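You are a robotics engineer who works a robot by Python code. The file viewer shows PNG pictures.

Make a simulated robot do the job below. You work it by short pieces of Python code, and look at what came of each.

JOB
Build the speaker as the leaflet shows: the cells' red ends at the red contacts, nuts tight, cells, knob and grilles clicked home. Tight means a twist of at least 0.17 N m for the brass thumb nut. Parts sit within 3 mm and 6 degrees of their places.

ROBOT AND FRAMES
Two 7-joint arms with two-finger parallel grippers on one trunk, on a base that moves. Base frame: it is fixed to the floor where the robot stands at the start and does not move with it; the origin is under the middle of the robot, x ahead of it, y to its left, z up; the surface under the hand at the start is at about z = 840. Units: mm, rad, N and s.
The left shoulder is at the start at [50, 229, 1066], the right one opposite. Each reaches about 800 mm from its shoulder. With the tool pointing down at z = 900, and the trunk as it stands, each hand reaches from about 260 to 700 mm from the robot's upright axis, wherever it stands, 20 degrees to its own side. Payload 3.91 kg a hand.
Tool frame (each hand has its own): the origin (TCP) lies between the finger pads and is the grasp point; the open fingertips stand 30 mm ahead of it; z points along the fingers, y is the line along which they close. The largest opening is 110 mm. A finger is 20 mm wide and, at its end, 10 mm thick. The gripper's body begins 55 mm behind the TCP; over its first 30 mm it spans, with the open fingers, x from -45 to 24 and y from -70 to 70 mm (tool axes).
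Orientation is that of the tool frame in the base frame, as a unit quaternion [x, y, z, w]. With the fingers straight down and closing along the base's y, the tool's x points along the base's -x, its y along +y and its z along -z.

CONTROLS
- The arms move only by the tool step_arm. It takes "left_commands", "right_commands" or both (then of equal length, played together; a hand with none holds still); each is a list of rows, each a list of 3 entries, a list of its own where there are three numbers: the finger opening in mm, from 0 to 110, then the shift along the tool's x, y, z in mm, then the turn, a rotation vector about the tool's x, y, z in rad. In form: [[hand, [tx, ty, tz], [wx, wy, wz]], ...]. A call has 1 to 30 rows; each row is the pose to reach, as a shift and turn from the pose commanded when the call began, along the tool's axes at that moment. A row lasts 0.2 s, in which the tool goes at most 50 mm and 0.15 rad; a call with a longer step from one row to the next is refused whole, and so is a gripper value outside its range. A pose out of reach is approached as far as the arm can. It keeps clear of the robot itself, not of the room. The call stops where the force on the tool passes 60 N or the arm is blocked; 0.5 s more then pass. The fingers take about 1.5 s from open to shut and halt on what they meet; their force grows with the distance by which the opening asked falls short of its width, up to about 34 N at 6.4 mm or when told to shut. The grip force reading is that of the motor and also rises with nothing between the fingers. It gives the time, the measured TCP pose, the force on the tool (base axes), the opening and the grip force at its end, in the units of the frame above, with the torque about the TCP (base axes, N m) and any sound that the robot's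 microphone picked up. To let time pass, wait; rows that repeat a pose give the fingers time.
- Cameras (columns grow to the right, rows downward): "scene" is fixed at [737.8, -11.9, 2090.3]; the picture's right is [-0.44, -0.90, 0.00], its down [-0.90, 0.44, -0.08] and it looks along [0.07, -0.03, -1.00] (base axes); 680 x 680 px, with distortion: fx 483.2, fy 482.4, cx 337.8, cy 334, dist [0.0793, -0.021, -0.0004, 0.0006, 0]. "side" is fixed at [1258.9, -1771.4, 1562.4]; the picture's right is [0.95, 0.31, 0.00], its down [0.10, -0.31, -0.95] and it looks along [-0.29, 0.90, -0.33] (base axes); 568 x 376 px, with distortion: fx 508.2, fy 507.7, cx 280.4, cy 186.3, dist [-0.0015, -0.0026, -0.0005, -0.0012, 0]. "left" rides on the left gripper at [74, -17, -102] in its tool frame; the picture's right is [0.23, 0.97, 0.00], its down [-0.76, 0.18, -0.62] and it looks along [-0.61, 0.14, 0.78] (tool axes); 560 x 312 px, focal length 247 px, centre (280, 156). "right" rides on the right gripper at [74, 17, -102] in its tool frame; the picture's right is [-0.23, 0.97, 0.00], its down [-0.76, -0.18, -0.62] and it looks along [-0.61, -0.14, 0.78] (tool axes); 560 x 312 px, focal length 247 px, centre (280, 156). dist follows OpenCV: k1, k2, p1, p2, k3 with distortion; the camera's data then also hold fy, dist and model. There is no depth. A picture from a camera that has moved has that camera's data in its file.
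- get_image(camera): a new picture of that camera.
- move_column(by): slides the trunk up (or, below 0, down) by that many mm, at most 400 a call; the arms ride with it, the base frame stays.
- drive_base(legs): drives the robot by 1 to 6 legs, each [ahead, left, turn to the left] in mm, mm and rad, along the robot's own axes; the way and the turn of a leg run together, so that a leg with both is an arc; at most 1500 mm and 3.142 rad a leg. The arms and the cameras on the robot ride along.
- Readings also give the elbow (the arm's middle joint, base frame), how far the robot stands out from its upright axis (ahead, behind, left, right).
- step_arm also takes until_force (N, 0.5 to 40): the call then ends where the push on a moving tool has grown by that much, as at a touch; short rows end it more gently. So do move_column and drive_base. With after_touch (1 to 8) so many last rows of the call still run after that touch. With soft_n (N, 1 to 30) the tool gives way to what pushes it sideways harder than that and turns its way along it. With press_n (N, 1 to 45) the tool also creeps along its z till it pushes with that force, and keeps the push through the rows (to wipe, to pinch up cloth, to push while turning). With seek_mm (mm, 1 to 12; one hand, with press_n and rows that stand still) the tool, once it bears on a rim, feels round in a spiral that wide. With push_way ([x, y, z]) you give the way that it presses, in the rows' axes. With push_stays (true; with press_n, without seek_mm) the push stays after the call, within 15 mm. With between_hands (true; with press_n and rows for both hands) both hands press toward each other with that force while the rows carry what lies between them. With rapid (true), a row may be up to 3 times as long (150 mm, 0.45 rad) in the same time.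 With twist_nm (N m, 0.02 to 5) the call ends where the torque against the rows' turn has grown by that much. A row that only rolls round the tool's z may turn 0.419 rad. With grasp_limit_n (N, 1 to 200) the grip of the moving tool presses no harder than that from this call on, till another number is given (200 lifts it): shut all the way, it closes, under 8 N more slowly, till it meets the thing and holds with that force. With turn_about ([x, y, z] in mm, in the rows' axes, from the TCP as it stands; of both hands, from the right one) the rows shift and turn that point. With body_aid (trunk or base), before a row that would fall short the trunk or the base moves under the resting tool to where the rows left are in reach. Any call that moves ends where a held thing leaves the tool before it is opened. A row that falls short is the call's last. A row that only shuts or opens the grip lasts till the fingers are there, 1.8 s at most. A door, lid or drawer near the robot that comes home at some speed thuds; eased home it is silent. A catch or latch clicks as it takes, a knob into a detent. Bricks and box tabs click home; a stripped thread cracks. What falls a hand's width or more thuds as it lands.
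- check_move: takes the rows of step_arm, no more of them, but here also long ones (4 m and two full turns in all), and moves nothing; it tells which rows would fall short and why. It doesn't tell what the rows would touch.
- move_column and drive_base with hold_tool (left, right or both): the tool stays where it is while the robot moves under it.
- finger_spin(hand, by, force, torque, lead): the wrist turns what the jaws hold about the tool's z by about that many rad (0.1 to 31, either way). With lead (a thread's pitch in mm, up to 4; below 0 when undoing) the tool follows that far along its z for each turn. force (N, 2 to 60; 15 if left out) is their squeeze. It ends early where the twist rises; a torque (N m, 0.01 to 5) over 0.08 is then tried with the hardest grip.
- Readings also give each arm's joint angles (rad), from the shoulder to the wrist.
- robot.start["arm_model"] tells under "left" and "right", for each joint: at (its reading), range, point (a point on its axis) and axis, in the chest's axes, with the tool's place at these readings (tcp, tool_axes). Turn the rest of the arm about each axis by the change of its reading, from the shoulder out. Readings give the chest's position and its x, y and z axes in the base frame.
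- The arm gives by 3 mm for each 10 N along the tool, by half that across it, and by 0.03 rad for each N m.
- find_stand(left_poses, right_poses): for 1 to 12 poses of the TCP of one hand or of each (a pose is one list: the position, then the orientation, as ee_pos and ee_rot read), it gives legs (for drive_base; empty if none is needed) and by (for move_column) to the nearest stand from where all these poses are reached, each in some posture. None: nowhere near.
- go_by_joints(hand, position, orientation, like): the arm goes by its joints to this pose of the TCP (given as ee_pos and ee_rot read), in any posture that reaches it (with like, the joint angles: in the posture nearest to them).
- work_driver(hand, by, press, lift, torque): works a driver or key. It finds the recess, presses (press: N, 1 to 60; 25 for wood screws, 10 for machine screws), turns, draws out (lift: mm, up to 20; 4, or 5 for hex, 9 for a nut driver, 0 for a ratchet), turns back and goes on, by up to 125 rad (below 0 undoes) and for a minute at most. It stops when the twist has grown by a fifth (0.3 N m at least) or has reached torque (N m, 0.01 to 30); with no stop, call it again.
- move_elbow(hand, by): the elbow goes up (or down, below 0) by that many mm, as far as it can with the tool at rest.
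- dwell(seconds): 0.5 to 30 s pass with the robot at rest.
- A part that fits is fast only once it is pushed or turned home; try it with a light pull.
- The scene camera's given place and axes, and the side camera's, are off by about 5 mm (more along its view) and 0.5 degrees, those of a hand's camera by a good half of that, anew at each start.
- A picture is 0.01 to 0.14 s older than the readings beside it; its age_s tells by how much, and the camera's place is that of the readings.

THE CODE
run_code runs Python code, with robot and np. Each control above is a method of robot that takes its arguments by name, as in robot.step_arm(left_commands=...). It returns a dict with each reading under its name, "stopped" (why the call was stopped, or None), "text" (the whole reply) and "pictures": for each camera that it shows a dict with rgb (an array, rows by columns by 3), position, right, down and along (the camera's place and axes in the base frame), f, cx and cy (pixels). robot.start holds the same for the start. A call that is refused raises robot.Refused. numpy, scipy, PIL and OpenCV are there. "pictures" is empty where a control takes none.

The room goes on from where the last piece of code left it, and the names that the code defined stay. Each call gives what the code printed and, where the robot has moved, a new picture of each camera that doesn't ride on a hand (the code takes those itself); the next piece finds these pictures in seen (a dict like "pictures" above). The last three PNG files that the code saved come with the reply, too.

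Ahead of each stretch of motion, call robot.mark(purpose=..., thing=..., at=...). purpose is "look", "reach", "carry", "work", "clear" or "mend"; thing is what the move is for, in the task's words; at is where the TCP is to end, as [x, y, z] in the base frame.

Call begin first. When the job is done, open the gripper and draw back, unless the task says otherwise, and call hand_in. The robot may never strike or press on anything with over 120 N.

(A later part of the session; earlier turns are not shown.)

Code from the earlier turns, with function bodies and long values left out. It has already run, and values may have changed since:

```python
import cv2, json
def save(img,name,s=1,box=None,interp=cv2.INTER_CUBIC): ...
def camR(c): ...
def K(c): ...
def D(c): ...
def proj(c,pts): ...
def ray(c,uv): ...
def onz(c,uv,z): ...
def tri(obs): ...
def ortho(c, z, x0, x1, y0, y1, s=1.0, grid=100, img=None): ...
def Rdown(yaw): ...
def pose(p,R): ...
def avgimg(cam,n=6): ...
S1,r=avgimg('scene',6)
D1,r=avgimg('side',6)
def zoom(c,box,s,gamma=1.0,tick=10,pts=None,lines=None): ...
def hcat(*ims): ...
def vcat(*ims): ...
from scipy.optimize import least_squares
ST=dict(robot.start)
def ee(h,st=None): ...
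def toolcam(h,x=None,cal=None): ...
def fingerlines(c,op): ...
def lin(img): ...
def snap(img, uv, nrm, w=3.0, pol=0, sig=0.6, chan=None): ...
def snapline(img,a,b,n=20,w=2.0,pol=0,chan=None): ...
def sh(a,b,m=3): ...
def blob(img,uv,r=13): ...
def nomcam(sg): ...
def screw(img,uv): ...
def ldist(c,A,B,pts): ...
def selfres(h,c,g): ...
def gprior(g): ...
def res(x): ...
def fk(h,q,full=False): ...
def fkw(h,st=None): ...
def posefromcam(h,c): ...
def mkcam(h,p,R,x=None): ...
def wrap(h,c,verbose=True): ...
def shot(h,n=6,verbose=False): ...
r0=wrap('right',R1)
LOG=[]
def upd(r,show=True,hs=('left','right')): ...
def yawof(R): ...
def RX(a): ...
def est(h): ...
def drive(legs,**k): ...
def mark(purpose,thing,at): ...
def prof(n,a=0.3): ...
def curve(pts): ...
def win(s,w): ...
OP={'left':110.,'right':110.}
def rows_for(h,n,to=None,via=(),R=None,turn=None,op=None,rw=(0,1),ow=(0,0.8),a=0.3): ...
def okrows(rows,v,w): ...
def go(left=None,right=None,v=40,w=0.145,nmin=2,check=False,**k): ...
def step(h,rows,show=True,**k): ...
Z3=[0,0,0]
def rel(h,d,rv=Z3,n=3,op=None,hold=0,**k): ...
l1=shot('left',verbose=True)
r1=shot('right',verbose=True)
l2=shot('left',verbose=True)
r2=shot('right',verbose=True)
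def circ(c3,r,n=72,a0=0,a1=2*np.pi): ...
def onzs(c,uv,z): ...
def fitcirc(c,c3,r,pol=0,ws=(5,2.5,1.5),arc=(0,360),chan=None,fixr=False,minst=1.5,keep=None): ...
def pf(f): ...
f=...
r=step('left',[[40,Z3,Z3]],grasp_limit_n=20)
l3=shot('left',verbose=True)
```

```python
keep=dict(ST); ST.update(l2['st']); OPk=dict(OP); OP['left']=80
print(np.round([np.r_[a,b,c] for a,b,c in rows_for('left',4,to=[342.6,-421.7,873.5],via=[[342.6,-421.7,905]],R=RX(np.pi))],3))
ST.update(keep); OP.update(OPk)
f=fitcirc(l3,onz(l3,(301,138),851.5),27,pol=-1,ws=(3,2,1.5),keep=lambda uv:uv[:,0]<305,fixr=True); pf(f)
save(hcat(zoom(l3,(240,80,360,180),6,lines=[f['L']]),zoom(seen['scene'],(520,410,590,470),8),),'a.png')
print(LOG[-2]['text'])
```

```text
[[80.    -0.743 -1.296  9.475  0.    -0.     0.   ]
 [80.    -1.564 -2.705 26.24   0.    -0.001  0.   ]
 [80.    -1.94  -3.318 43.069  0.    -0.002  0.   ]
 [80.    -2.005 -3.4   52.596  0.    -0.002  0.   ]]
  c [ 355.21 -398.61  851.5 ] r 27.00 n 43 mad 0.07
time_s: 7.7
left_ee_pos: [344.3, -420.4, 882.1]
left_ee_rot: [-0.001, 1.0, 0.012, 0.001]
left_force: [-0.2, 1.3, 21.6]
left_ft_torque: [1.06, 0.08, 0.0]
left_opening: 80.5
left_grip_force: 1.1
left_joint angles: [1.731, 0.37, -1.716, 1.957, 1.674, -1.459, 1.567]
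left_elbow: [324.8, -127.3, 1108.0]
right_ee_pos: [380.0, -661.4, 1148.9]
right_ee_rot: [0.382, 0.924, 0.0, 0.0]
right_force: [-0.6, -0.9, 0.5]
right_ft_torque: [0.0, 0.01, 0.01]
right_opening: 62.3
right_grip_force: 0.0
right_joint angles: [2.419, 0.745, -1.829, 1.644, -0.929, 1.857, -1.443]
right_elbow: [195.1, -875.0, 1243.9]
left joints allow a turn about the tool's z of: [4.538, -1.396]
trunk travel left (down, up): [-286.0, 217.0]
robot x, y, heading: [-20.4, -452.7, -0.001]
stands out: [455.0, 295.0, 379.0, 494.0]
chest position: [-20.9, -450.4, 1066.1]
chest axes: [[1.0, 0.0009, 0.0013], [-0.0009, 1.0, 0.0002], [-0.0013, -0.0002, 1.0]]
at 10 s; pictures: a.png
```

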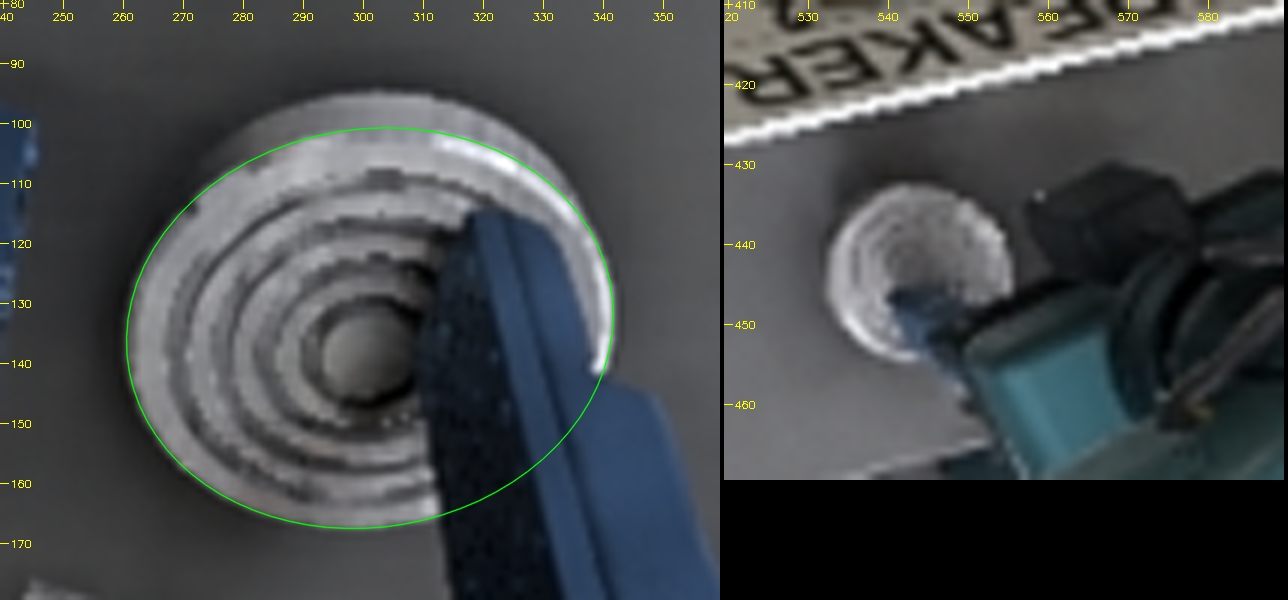

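```python
mark('mend','grille',[355.2,-398.6,873.5])
r=step('left',[[40,(0,2,-12),Z3],[80,(-3,7,-23),Z3],[80,(-9,18,-27),Z3],[80,(-12.6,23.1,-25),Z3]])
l4=shot('left',verbose=True)
f=fitcirc(l4,[355.2,-398.6,851.5],27,pol=-1,ws=(4,2,1.5),arc=(-110,110)); pf(f)
save(zoom(l4,(160,40,400,200),4,lines=[f['L']],tick=20),'a.png')
```

```text
t=10.7 stopped: None | left joints allow a turn about the tool's z of: [4.363, -1.571]
   left [ 356.2 -397.2  897.1] yaw 179.8 zax [ 0.004 -0.002] F [-0.5, 0.3, 0.4] T [0.0, 0.02, 0.0] op 79.5 gf 0.0 
      q [1.759, 0.461, -1.702, 1.972, 1.707, -1.463, 1.489] elb [311.5, -99.7, 1116.7]
left ee [ 356.2 -397.2  897.1] cam-ee [-0.144  1.094  0.458] [0.002 0.001 0.004] fk-ee [-0.762  0.562 -0.296] [0.002 0.003 0.001]
  c [ 355.04 -400.72  851.5 ] r 26.71 n 90 mad 0.10
at 11 s; pictures: scene, side, a.png
```

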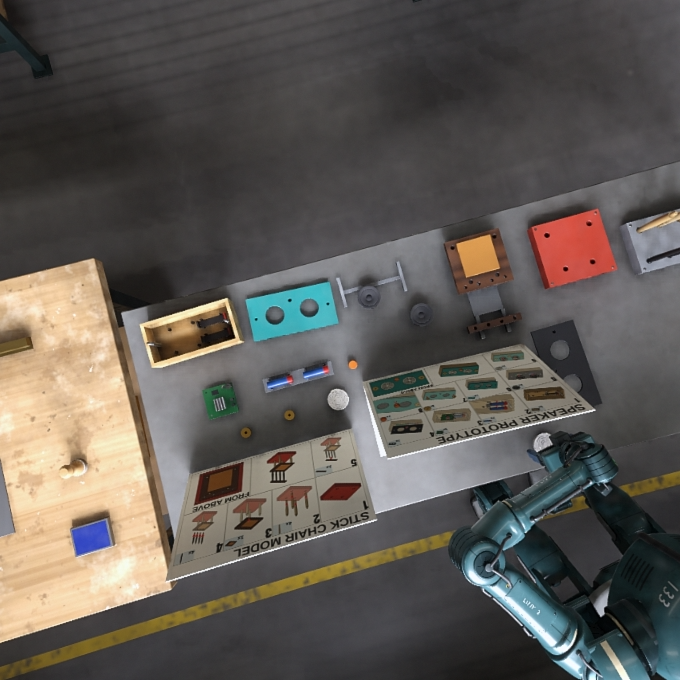

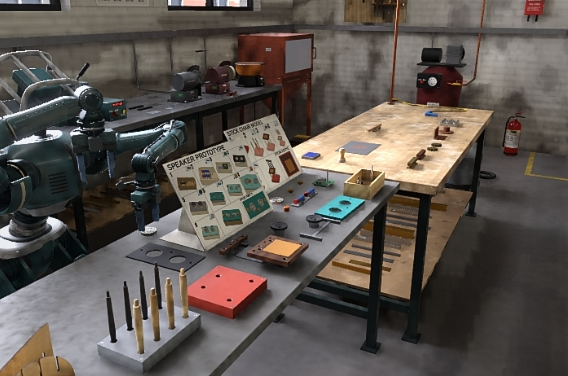

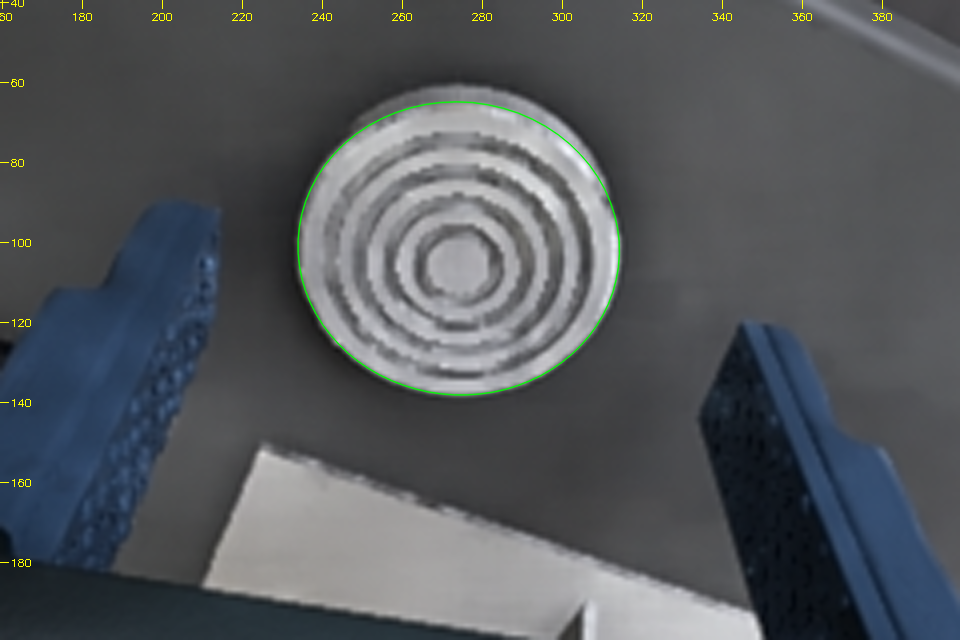

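```python
mark('reach','grille',[355.2,-400.7,873.5])
r=go(left=dict(to=[355.2,-400.7,873.5],R=RX(np.pi)),v=12,nmin=3,until_force=5)
l5=shot('left',2)
f=fitcirc(l5,[355.2,-400.7,851.5],27,pol=-1,ws=(4,2,1.5),arc=(-110,110)); pf(f)
if r['stopped'] is None and np.linalg.norm(f['c'][:2]-l5['p'][:2])<4 and f['mad']<0.3:
    r=step('left',[[40,Z3,Z3]],grasp_limit_n=20)
    l5=shot('left',2)
save(l5['rgb'],'a.png',2)
```

```text
t=12.1 stopped: None | left joints allow a turn about the tool's z of: [4.363, -1.92]
   left [ 354.5 -400.6  874.6] yaw -179.7 zax [0. 0.] F [0.1, -1.1, -0.6] T [-0.02, 0.0, 0.02] op 79.5 gf 0.1 
      q [1.717, 0.447, -1.731, 1.972, 1.653, -1.431, 1.515] elb [317.8, -106.6, 1105.0]
  c [ 355.23 -400.55  851.5 ] r 26.42 n 90 mad 0.10
t=13.4 stopped: None | left joints allow a turn about the tool's z of: [4.363, -1.92]
   left [ 354.9 -401.1  874.4] yaw -179.7 zax [0. 0.] F [-0.6, 0.6, 0.1] T [0.0, 0.0, 0.03] op 51.2 gf 18.3 
      q [1.716, 0.445, -1.731, 1.969, 1.653, -1.431, 1.513] elb [317.8, -106.6, 1105.0]
at 13 s; pictures: scene, side, a.png
```

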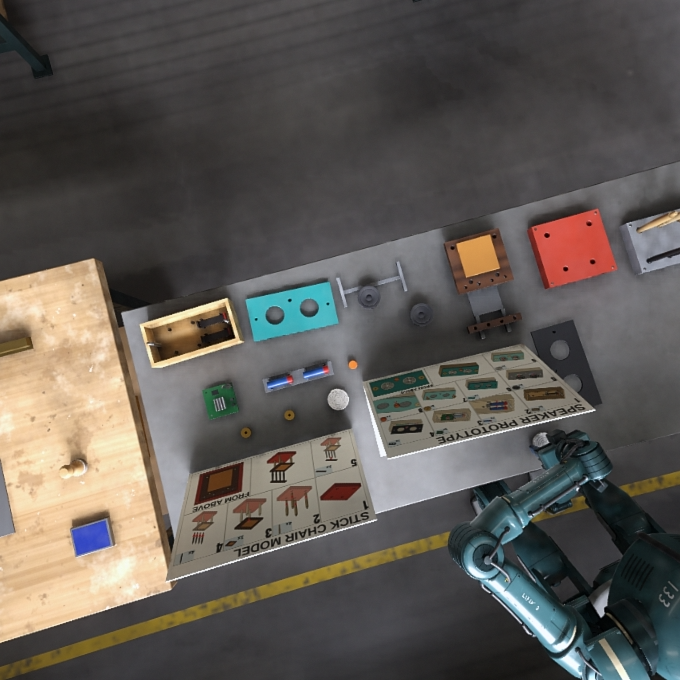

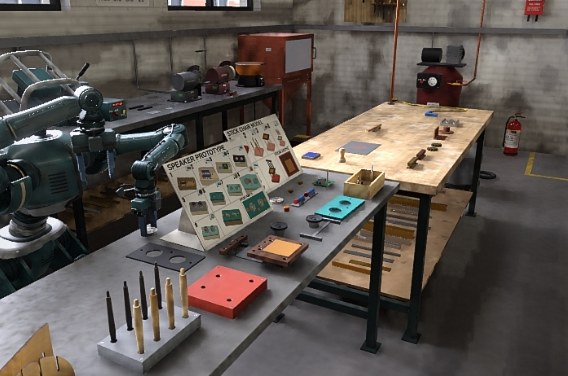

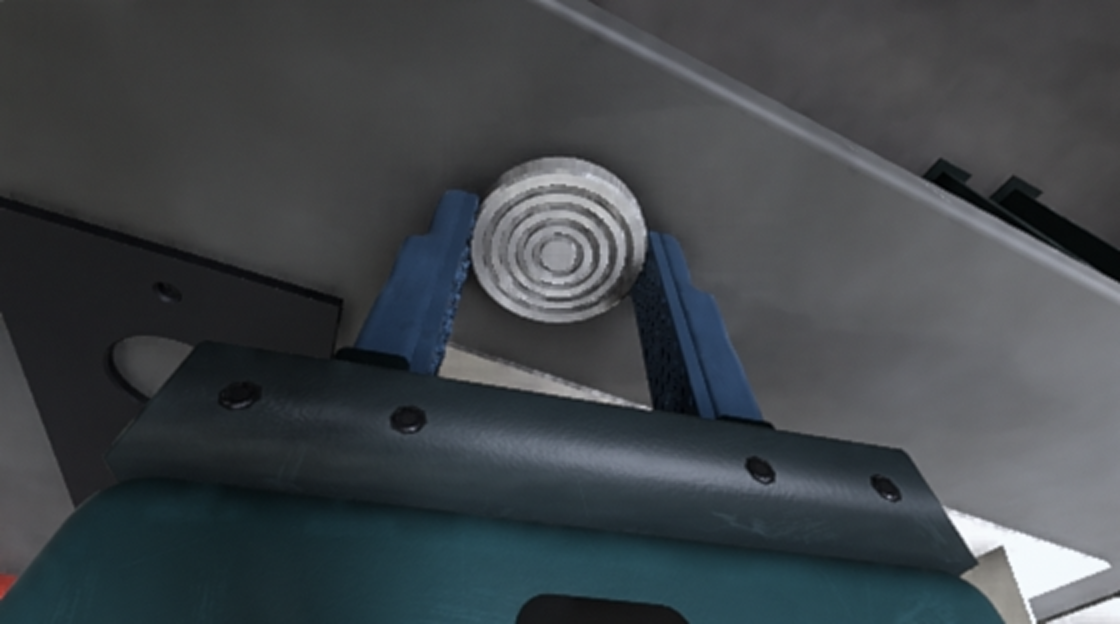

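```python
mark('carry','grille',[320,-270,1090])
r=go(left=dict(to=[320,-270,1090],via=[[350,-395,1000]],R=RX(np.pi)),right=dict(to=[455,-670,1050],R=RX(np.radians(15))))
r3=shot('right',3)
mark('reach','baffle',[498.2,-540.5,871])
_=go(right=dict(to=[498.2,-540.5,915],via=[[488,-610,960],[498,-543,950]],R=RX(np.radians(-99)),rw=(0,0.6)),check=True)
save(r3['rgb'],'a.png',2)
```

```text
t=17.7 stopped: None | left joints allow a turn about the tool's z of: [4.363, -2.269] ; right joints allow a turn about the tool's z of: [2.618, -3.491]
   left [ 321.8 -269.7 1090.2] yaw 180.0 zax [-0.002  0.   ] F [0.3, 0.7, 0.0] T [-0.01, -0.03, 0.0] op 51.1 gf 18.7 
      q [2.155, 0.84, -1.51, 1.993, 2.149, -1.843, 1.248] elb [212.4, -3.5, 1186.6]
   right [ 455.4 -669.8 1051.4] yaw 14.8 zax [-0.006 -0.003] F [-0.3, -0.3, 0.1] T [0.03, 0.0, -0.01] op 62.3 gf 0.0 
      q [2.384, 0.644, -2.199, 1.573, -0.946, 1.525, 0.449] elb [218.5, -851.8, 1243.0]
30 rows: every row is in reach
at 18 s; pictures: scene, side, a.png
```

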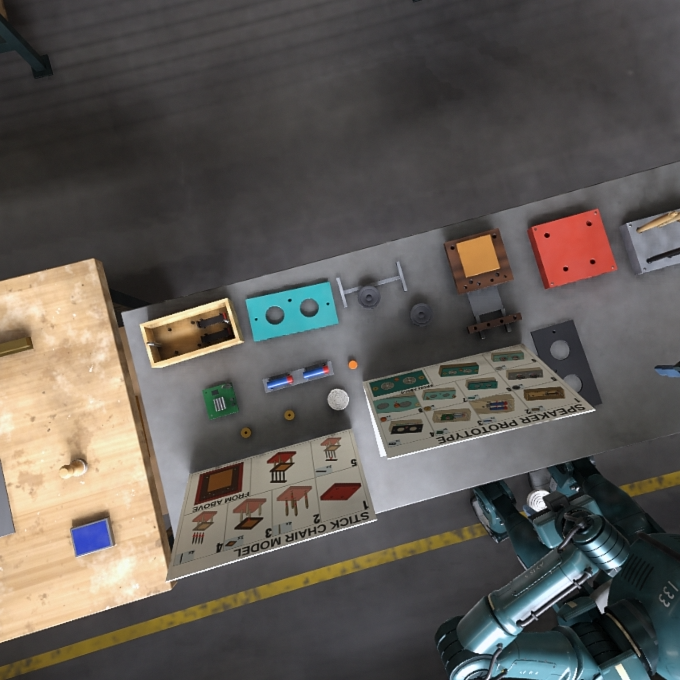

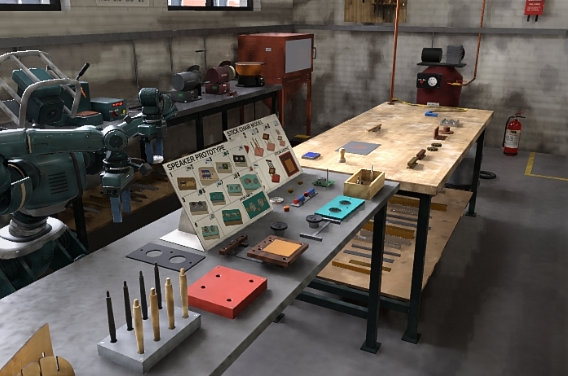

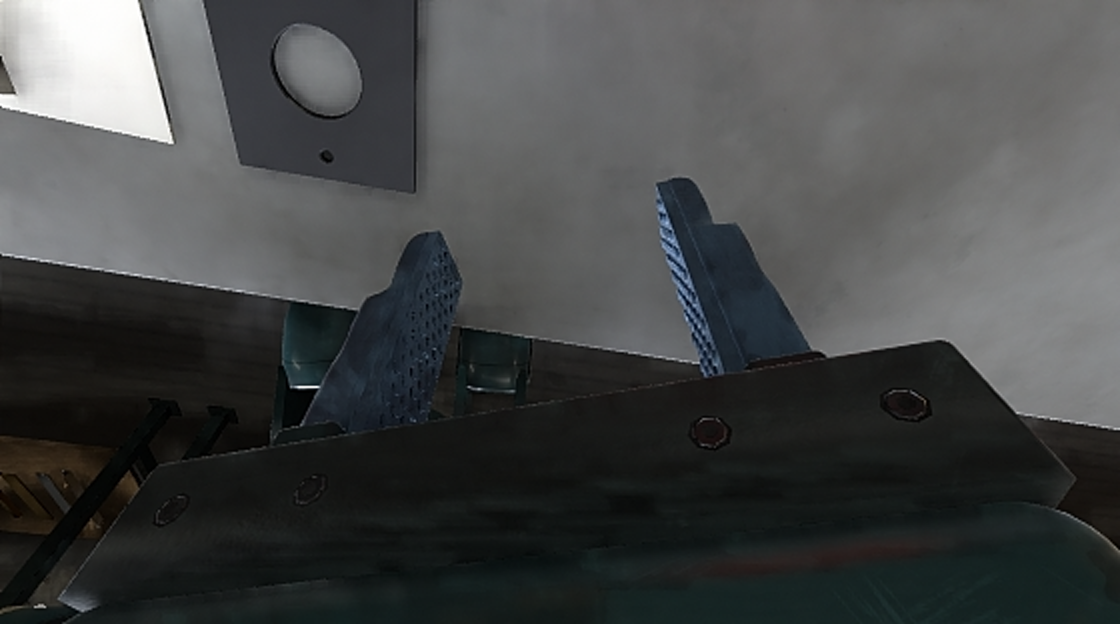

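```python
r=go(right=dict(to=[498.2,-540.5,905],via=[[488,-615,975],[498,-543,940]],R=RX(np.radians(-99)),rw=(0,0.82)),a=0.2)
r4=shot('right',4,True)
fs=[fitcirc(r4,[453.9,-533.5,844],24.5,pol=-1,ws=(6,2,1.5)),fitcirc(r4,[542.5,-547.5,844],24.5,pol=-1,ws=(6,2,1.5))]
for f in fs: pf(f)
save(zoom(r4,(60,10,500,240),3,lines=[f['L'] for f in fs],tick=20),'a.png')
```

```text
t=22.3 stopped: None | right joints allow a turn about the tool's z of: [0.524, -5.76]
   right [ 495.2 -540.1  904.4] yaw -98.8 zax [0.006 0.005] F [-0.2, 0.9, -1.0] T [-0.02, 0.0, 0.01] op 62.3 gf 0.1 
      q [2.072, 0.269, -2.248, 1.436, -0.976, 1.168, 2.602] elb [302.6, -747.4, 1200.1]
right ee [ 495.2 -540.1  904.4] cam-ee [ 0.963 -1.436  1.236] [ 0.001  0.002 -0.002] fk-ee [1.364 0.053 0.911] [ 0.    -0.002 -0.002]
  c [ 453.56 -534.44  844.  ] r 23.39 n 83 mad 0.14
  c [ 540.2  -548.39  844.  ] r 23.27 n 83 mad 0.17
at 22 s; pictures: scene, side, a.png
```

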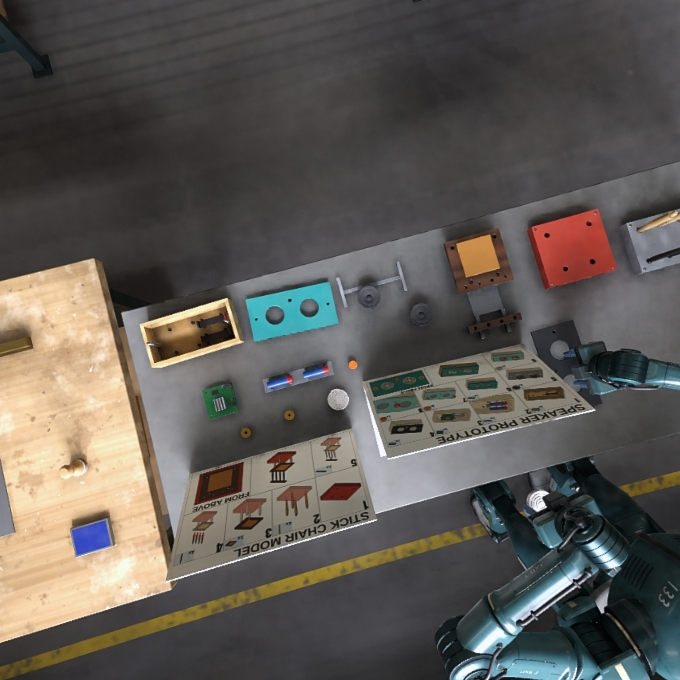

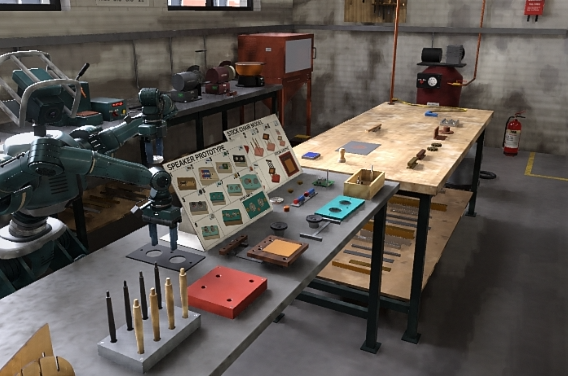

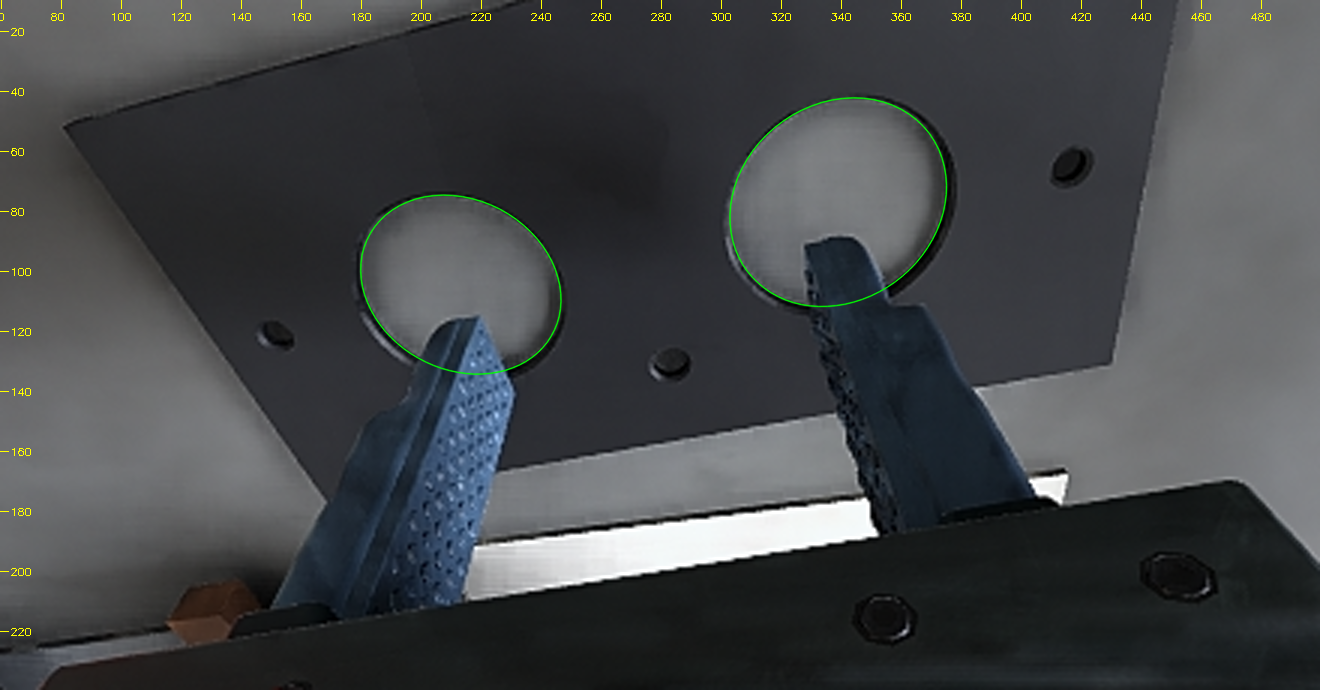

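```python
A=onz(r4,(151.5,121.3),844);B=onz(r4,(416.8,64.8),844);C=onz(r4,(282.8,130.8),844)
print(A,B,C,np.linalg.norm(A-B),(A+B)/2,np.degrees(np.arctan2(*(A-B)[1::-1])),np.linalg.norm(C-(A+B)/2))
print(onz(r4,(81,52),844),onz(r4,(430.5,130.5),844))
cen=(A+B)/2; yaw=np.arctan2(*(A-B)[1::-1])-np.pi/2
def toT(h,pw):
    p,R=est(h); return R.inv().apply(np.array(pw,float)-p)
def rvT(h,Rg):
    p,R=est(h); return (R.inv()*Rg).as_rotvec()
def descend(h,xy,zs,Rg=None,fr=None,extra=(),op=None,**k):
    # go through heights zs, with the sideways and angular correction done early
    p,R=est(h); rv=np.zeros(3) if Rg is None else rvT(h,Rg); rows=[]
    o=OP[h] if op is None else op
    for i,z in enumerate(zs):
        f=(fr[i] if i<len(fr) else 1) if fr is not None else min(1,(i+1)/2)
        q=np.r_[p[:2]+(np.array(xy[:2])-p[:2])*f,z]
        rows.append([o,toT(h,q),rv*f])
    return step(h,rows+list(extra),**k)
r=descend('right',cen,[896,886,878,875,873.5,872.5,871.5,870.5,869.5,868.5,867.5],RX(yaw),until_force=2.5)
r5=shot('right',4,True)
save(zoom(r5,(60,10,500,240),3,tick=20),'a.png')
```

```text
[ 589.081 -555.407  844.   ] [ 405.276 -525.608  844.   ] [ 502.123 -511.255  844.   ] 186.20483105167537 [ 497.179 -540.508  844.   ] -9.2087067496164 29.66714219653661
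[ 595.934 -611.265  844.   ] [ 398.296 -469.583  844.   ]
t=25.5 stopped: stopped in row 11 (right hand): the force on the tool changed by as much as was asked; the commanded pose now lies on the row's line, as far along as the tool got | right joints allow a turn about the tool's z of: [0.524, -5.76] ; stopped in row 11 (right hand): the force on the tool changed by as much as was asked; the commanded pose now lies on the row's line, as far along as the tool got
   right [ 497.9 -541.7  870.4] yaw -99.4 zax [ 0.003 -0.   ] F [0.1, -0.5, 0.2] T [0.01, 0.04, 0.01] op 62.3 gf 0.0 
      q [2.011, 0.253, -2.278, 1.428, -1.007, 1.115, 2.618] elb [310.1, -744.8, 1180.2]
right ee [ 497.9 -541.7  870.4] cam-ee [ 0.007 -0.137  1.328] [-0.002  0.001 -0.002] fk-ee [-0.426 -0.029 -0.448] [-0.003  0.003  0.002]
at 25 s; pictures: scene, side, a.png
```

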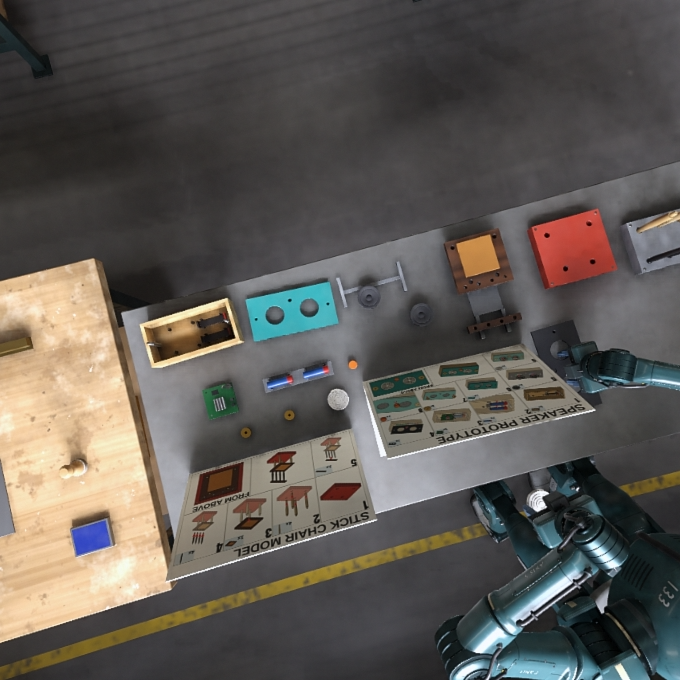

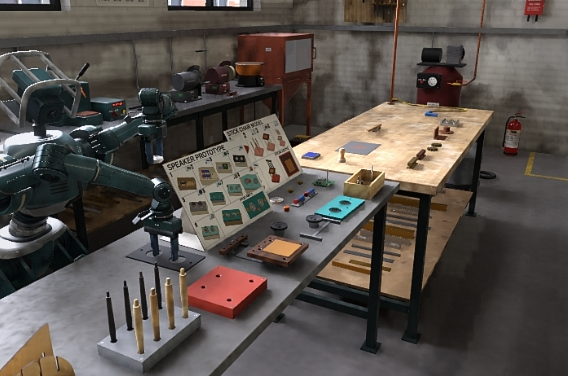

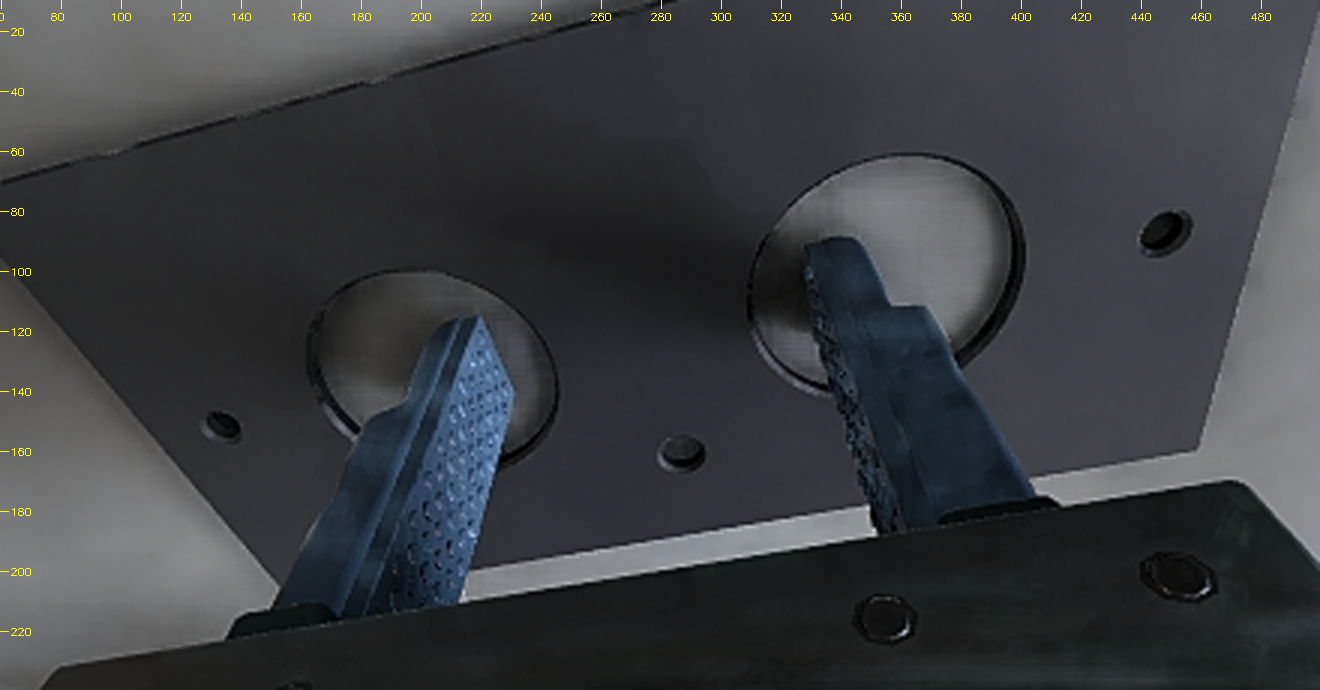

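```python
r=step('right',[[30,Z3,Z3]],grasp_limit_n=30)
r6=shot('right',4,True)
save(zoom(r6,(60,10,500,240),3,tick=20),'a.png')
```

```text
t=26.5 stopped: None | right joints allow a turn about the tool's z of: [0.524, -5.76]
   right [ 497.8 -541.7  870.4] yaw -99.4 zax [ 0.003 -0.   ] F [0.5, -0.4, 0.1] T [0.0, 0.09, -0.01] op 40.4 gf 29.6 
      q [2.012, 0.253, -2.278, 1.428, -1.007, 1.114, 2.618] elb [310.1, -744.8, 1180.2]
right ee [ 497.8 -541.7  870.4] cam-ee [ 0.046 -0.232  1.343] [-0.002  0.    -0.002] fk-ee [-0.01   0.119  0.019] [-0.002  0.002  0.002]
at 27 s; pictures: scene, side, a.png
```

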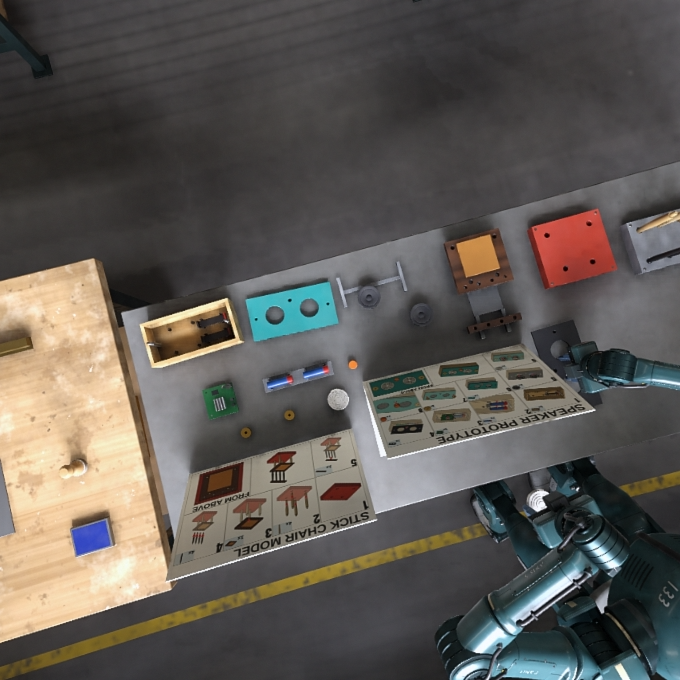

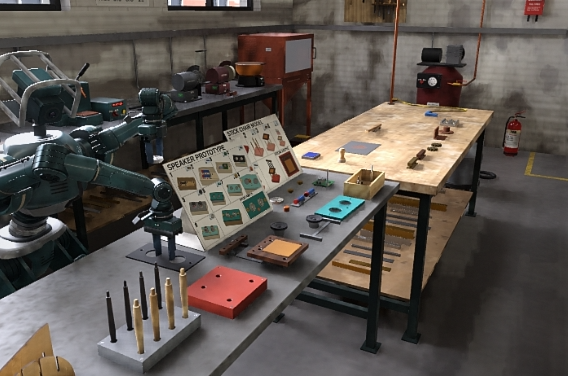

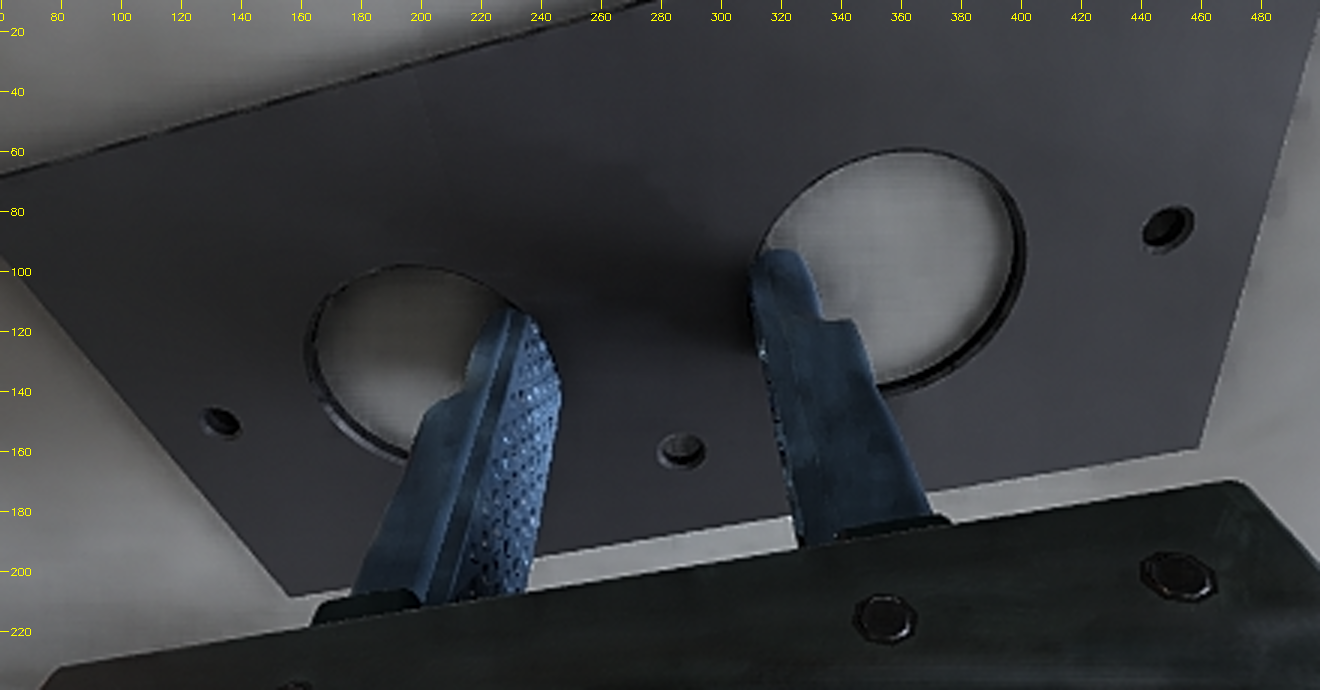

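```python
def tmatch(a,b,uv,r=11,s=8):
    u,v=map(lambda x:int(round(x)),uv)
    A=cv2.cvtColor(a['rgb'],cv2.COLOR_RGB2GRAY).astype(np.float32);B=cv2.cvtColor(b['rgb'],cv2.COLOR_RGB2GRAY).astype(np.float32)
    T=cv2.resize(A[v-r:v+r+1,u-r:u+r+1],None,fx=4,fy=4,interpolation=cv2.INTER_CUBIC); W=cv2.resize(B[v-r-s:v+r+s+1,u-r-s:u+r+s+1],None,fx=4,fy=4,interpolation=cv2.INTER_CUBIC)
    m=cv2.matchTemplate(W,T,cv2.TM_CCOEFF_NORMED); _,mx,_,l=cv2.minMaxLoc(m); return np.array(l)/4-s,mx
BH=[(133.3,150.5),(449,86),(286.7,160)]
mark('carry','baffle',[380,-650,1090])
r=go(right=dict(to=[496,-550,892],via=[[497.8,-541.7,884]]),v=10,nmin=4)
r7=shot('right',2); ms=[tmatch(r6,r7,uv) for uv in BH]; print(ms)
if max(np.abs(m[0]).max() for m in ms)<1.5:
    r=go(right=dict(to=[380,-650,1090],via=[[480,-620,950]],R=RX(np.radians(-5)),rw=(0.15,1)),v=30)
    r7=shot('right',2); print([tmatch(r6,r7,uv) for uv in BH])
l6=shot('left',2)
save(vcat(l6['rgb'],r7['rgb']),'a.png',2)
```

```text
t=27.6 stopped: None | right joints allow a turn about the tool's z of: [0.524, -5.585]
   right [ 496.6 -549.2  892.2] yaw -99.4 zax [ 0.003 -0.   ] F [-0.1, 0.3, -0.3] T [-0.01, -0.01, -0.03] op 40.0 gf 29.1 
      q [2.054, 0.283, -2.265, 1.447, -0.993, 1.15, 2.606] elb [300.5, -751.5, 1195.0]
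[(array([0., 0.]), 0.8906490206718445), (array([0.25, 0.25]), 0.6300888061523438), (array([0.25, 0.  ]), 0.8066945672035217)]
t=31.7 stopped: None | right joints allow a turn about the tool's z of: [2.269, -4.189]
   right [ 380.8 -649.4 1090.8] yaw -5.0 zax [-0.004 -0.004] F [0.5, 0.5, -0.6] T [0.02, -0.04, 0.02] op 40.0 gf 30.1 
      q [2.386, 0.768, -1.918, 1.789, -0.965, 1.698, 1.044] elb [199.3, -881.5, 1231.3]
[(array([-0.75,  2.25]), 0.7405434250831604), (array([1.25, 5.25]), 0.4117918610572815), (array([-2.  ,  0.25]), 0.5926240682601929)]
at 32 s; pictures: scene, side, a.png
```

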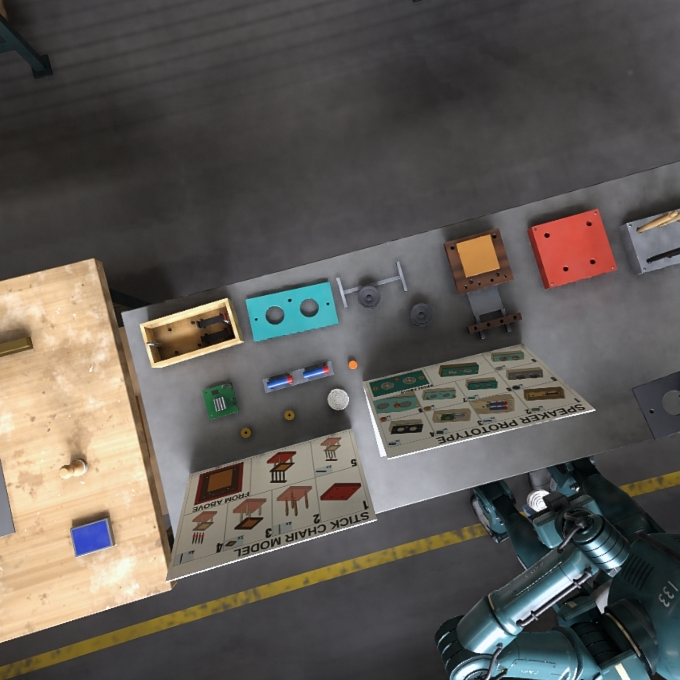

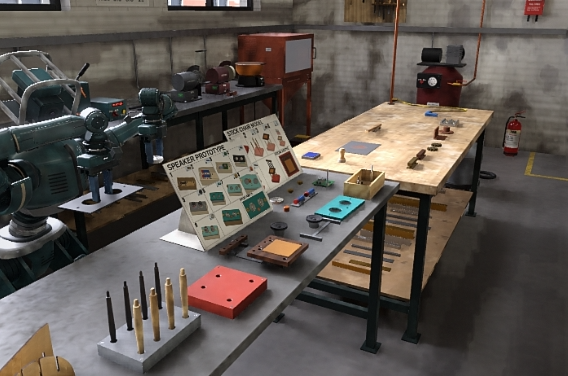

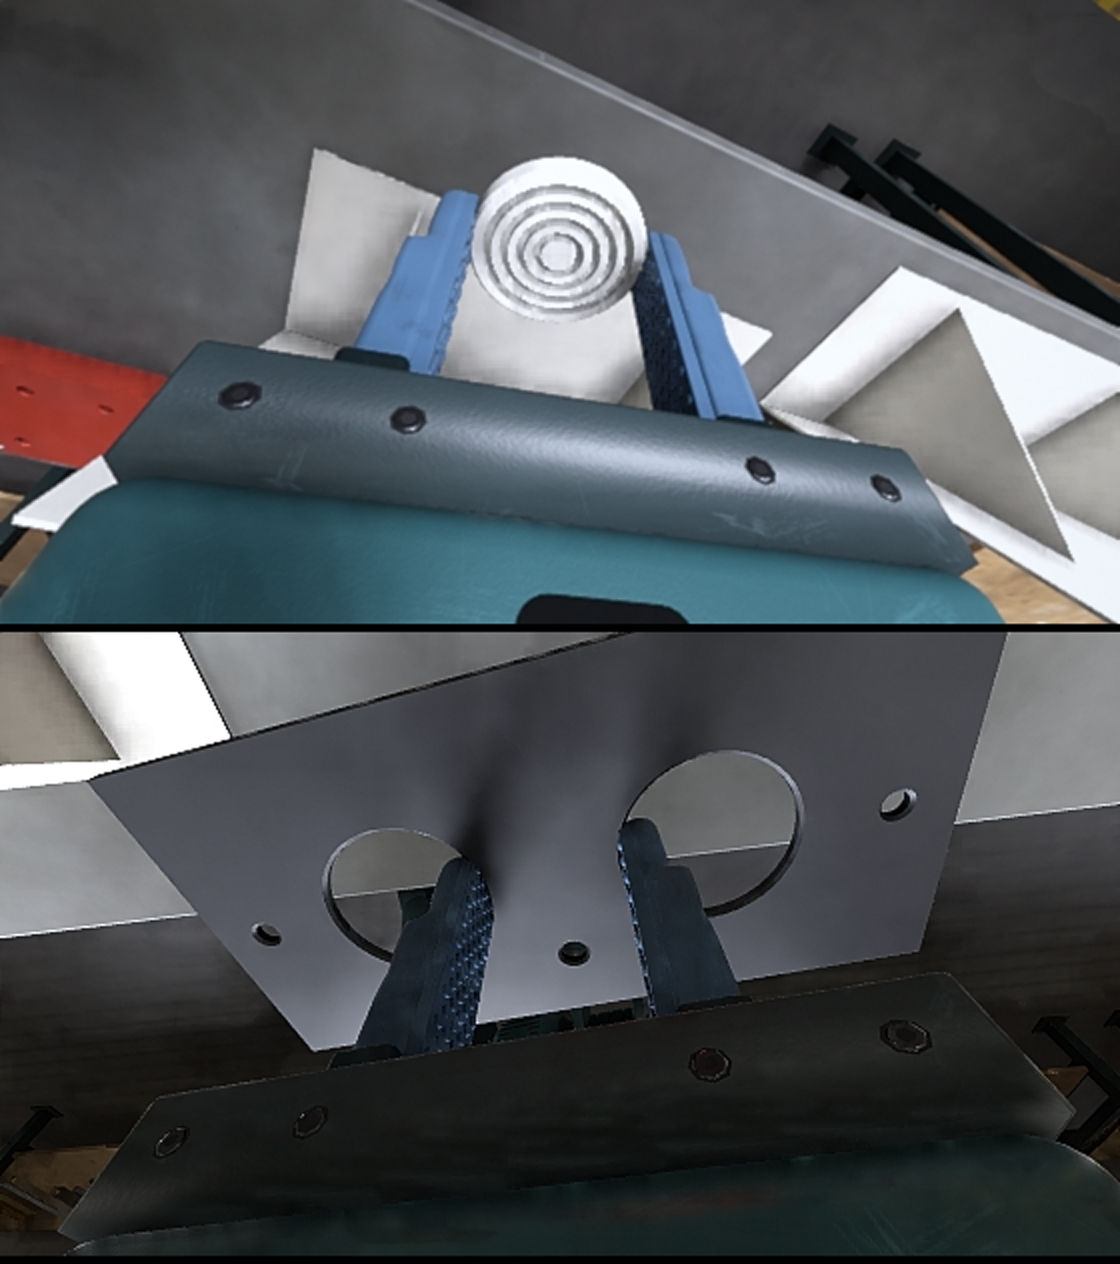

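```python
TA=np.radians(-10.6); VT=np.array([np.cos(TA),np.sin(TA)]); UT=np.array([-np.sin(TA),np.cos(TA)])
def W2(v,u): return v*VT+u*UT
def floormap(cs,s=0.1):
    out=[]
    for c in cs:
        im=ortho(c,0,-1500,3000,-4200,1000,s,grid=1000,img=(255*(c['rgb']/255.)**0.6).astype(np.uint8))
        T=lambda p:(int((p[0]+1500)*s),int((1000-p[1])*s))
        cv2.polylines(im,[np.array([T(W2(*q)) for q in [(367,623),(1019,623),(1019,-1672),(367,-1672)]])],True,(0,255,0),1)
        a=np.linspace(0,np.pi,30)
        cv2.polylines(im,[np.array([T(W2(-497,-500))]+[T(W2(693-1190*np.cos(x),-1500-1190*np.sin(x))) for x in a]+[T(W2(1883,300))])],False,(255,0,0),1)
        out.append(im)
    return out
m=floormap([r1,r2,r7,S1,D1,l6])
save(vcat(hcat(*m[:3]),hcat(*m[3:])),'a.png')
print(proj(r1,[[1259,-1771,0],[1259,-1771,400]]),proj(r2,[[1259,-1771,0],[1259,-1771,400]]),ST['stands out'])
```

```text
[[148.685 180.323]
 [120.026 229.201]] [[301.01  205.26 ]
 [305.329 253.859]] [500.0, 295.0, 506.0, 500.0]
at 32 s; pictures: a.png
```

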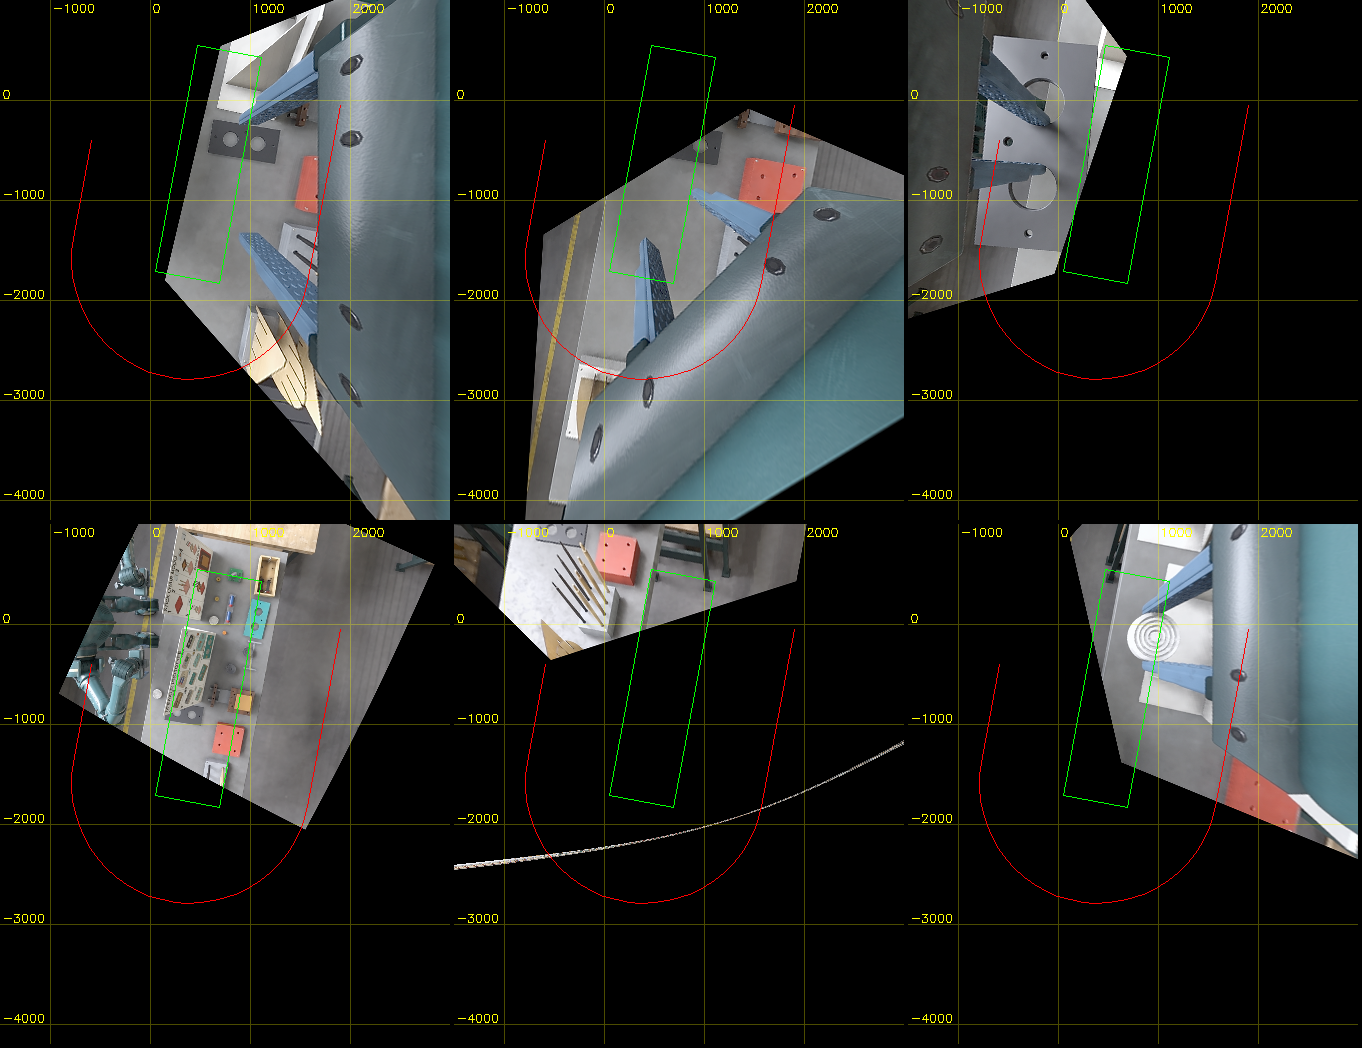

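```python
def legs_to(poses):
    x,y,th=ST['robot x, y, heading']; out=[]
    for X,Y,TH in poses:
        d=(TH-th+np.pi)%(2*np.pi)-np.pi; m=th+d/2; k=1 if abs(d)<1e-6 else (d/2)/np.sin(d/2)
        dx,dy=X-x,Y-y
        out.append([k*(dx*np.cos(m)+dy*np.sin(m)),k*(-dx*np.sin(m)+dy*np.cos(m)),d]); x,y,th=X,Y,TH
    return np.array(out)
L=legs_to([(*W2(-170,-900),TA),(*W2(-170,-2230),TA)]); print(L)
mark('carry','baffle and grille',[*W2(230,-2430),1090])
r=drive(L)
l7=shot('left',2); r8=shot('right',2)
save(vcat(l7['rgb'],r8['rgb']),'a.png',2)
save(hcat(*floormap([l7,r8],0.14)),'b.png')
```

```text
[[ -274.083  -428.542    -0.184]
 [    0.    -1330.        0.   ]]
t=47.4 stopped: None | 
   left [ -201.  -2048.   1089.5] yaw 169.4 zax [-0.002  0.004] F [-0.2, -0.1, -0.5] T [-0.01, -0.02, -0.01] op 51.1 gf 18.2 
      q [2.154, 0.84, -1.508, 1.995, 2.149, -1.845, 1.248] elb [-257.2, -1768.1, 1190.0]
   right [ -211.2 -2432.1  1090.8] yaw -15.5 zax [-0.005 -0.003] F [-0.2, 0.6, -1.2] T [0.02, 0.0, -0.01] op 40.0 gf 29.6 
      q [2.386, 0.768, -1.918, 1.789, -0.967, 1.698, 1.044] elb [-433.1, -2630.2, 1230.4]
  base [-571.4, -2164.2, -0.182] out [500.0, 295.0, 507.0, 500.0] chest [-568.0, -2163.1, 1064.7]
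at 47 s; pictures: scene, side, a.png, b.png
```

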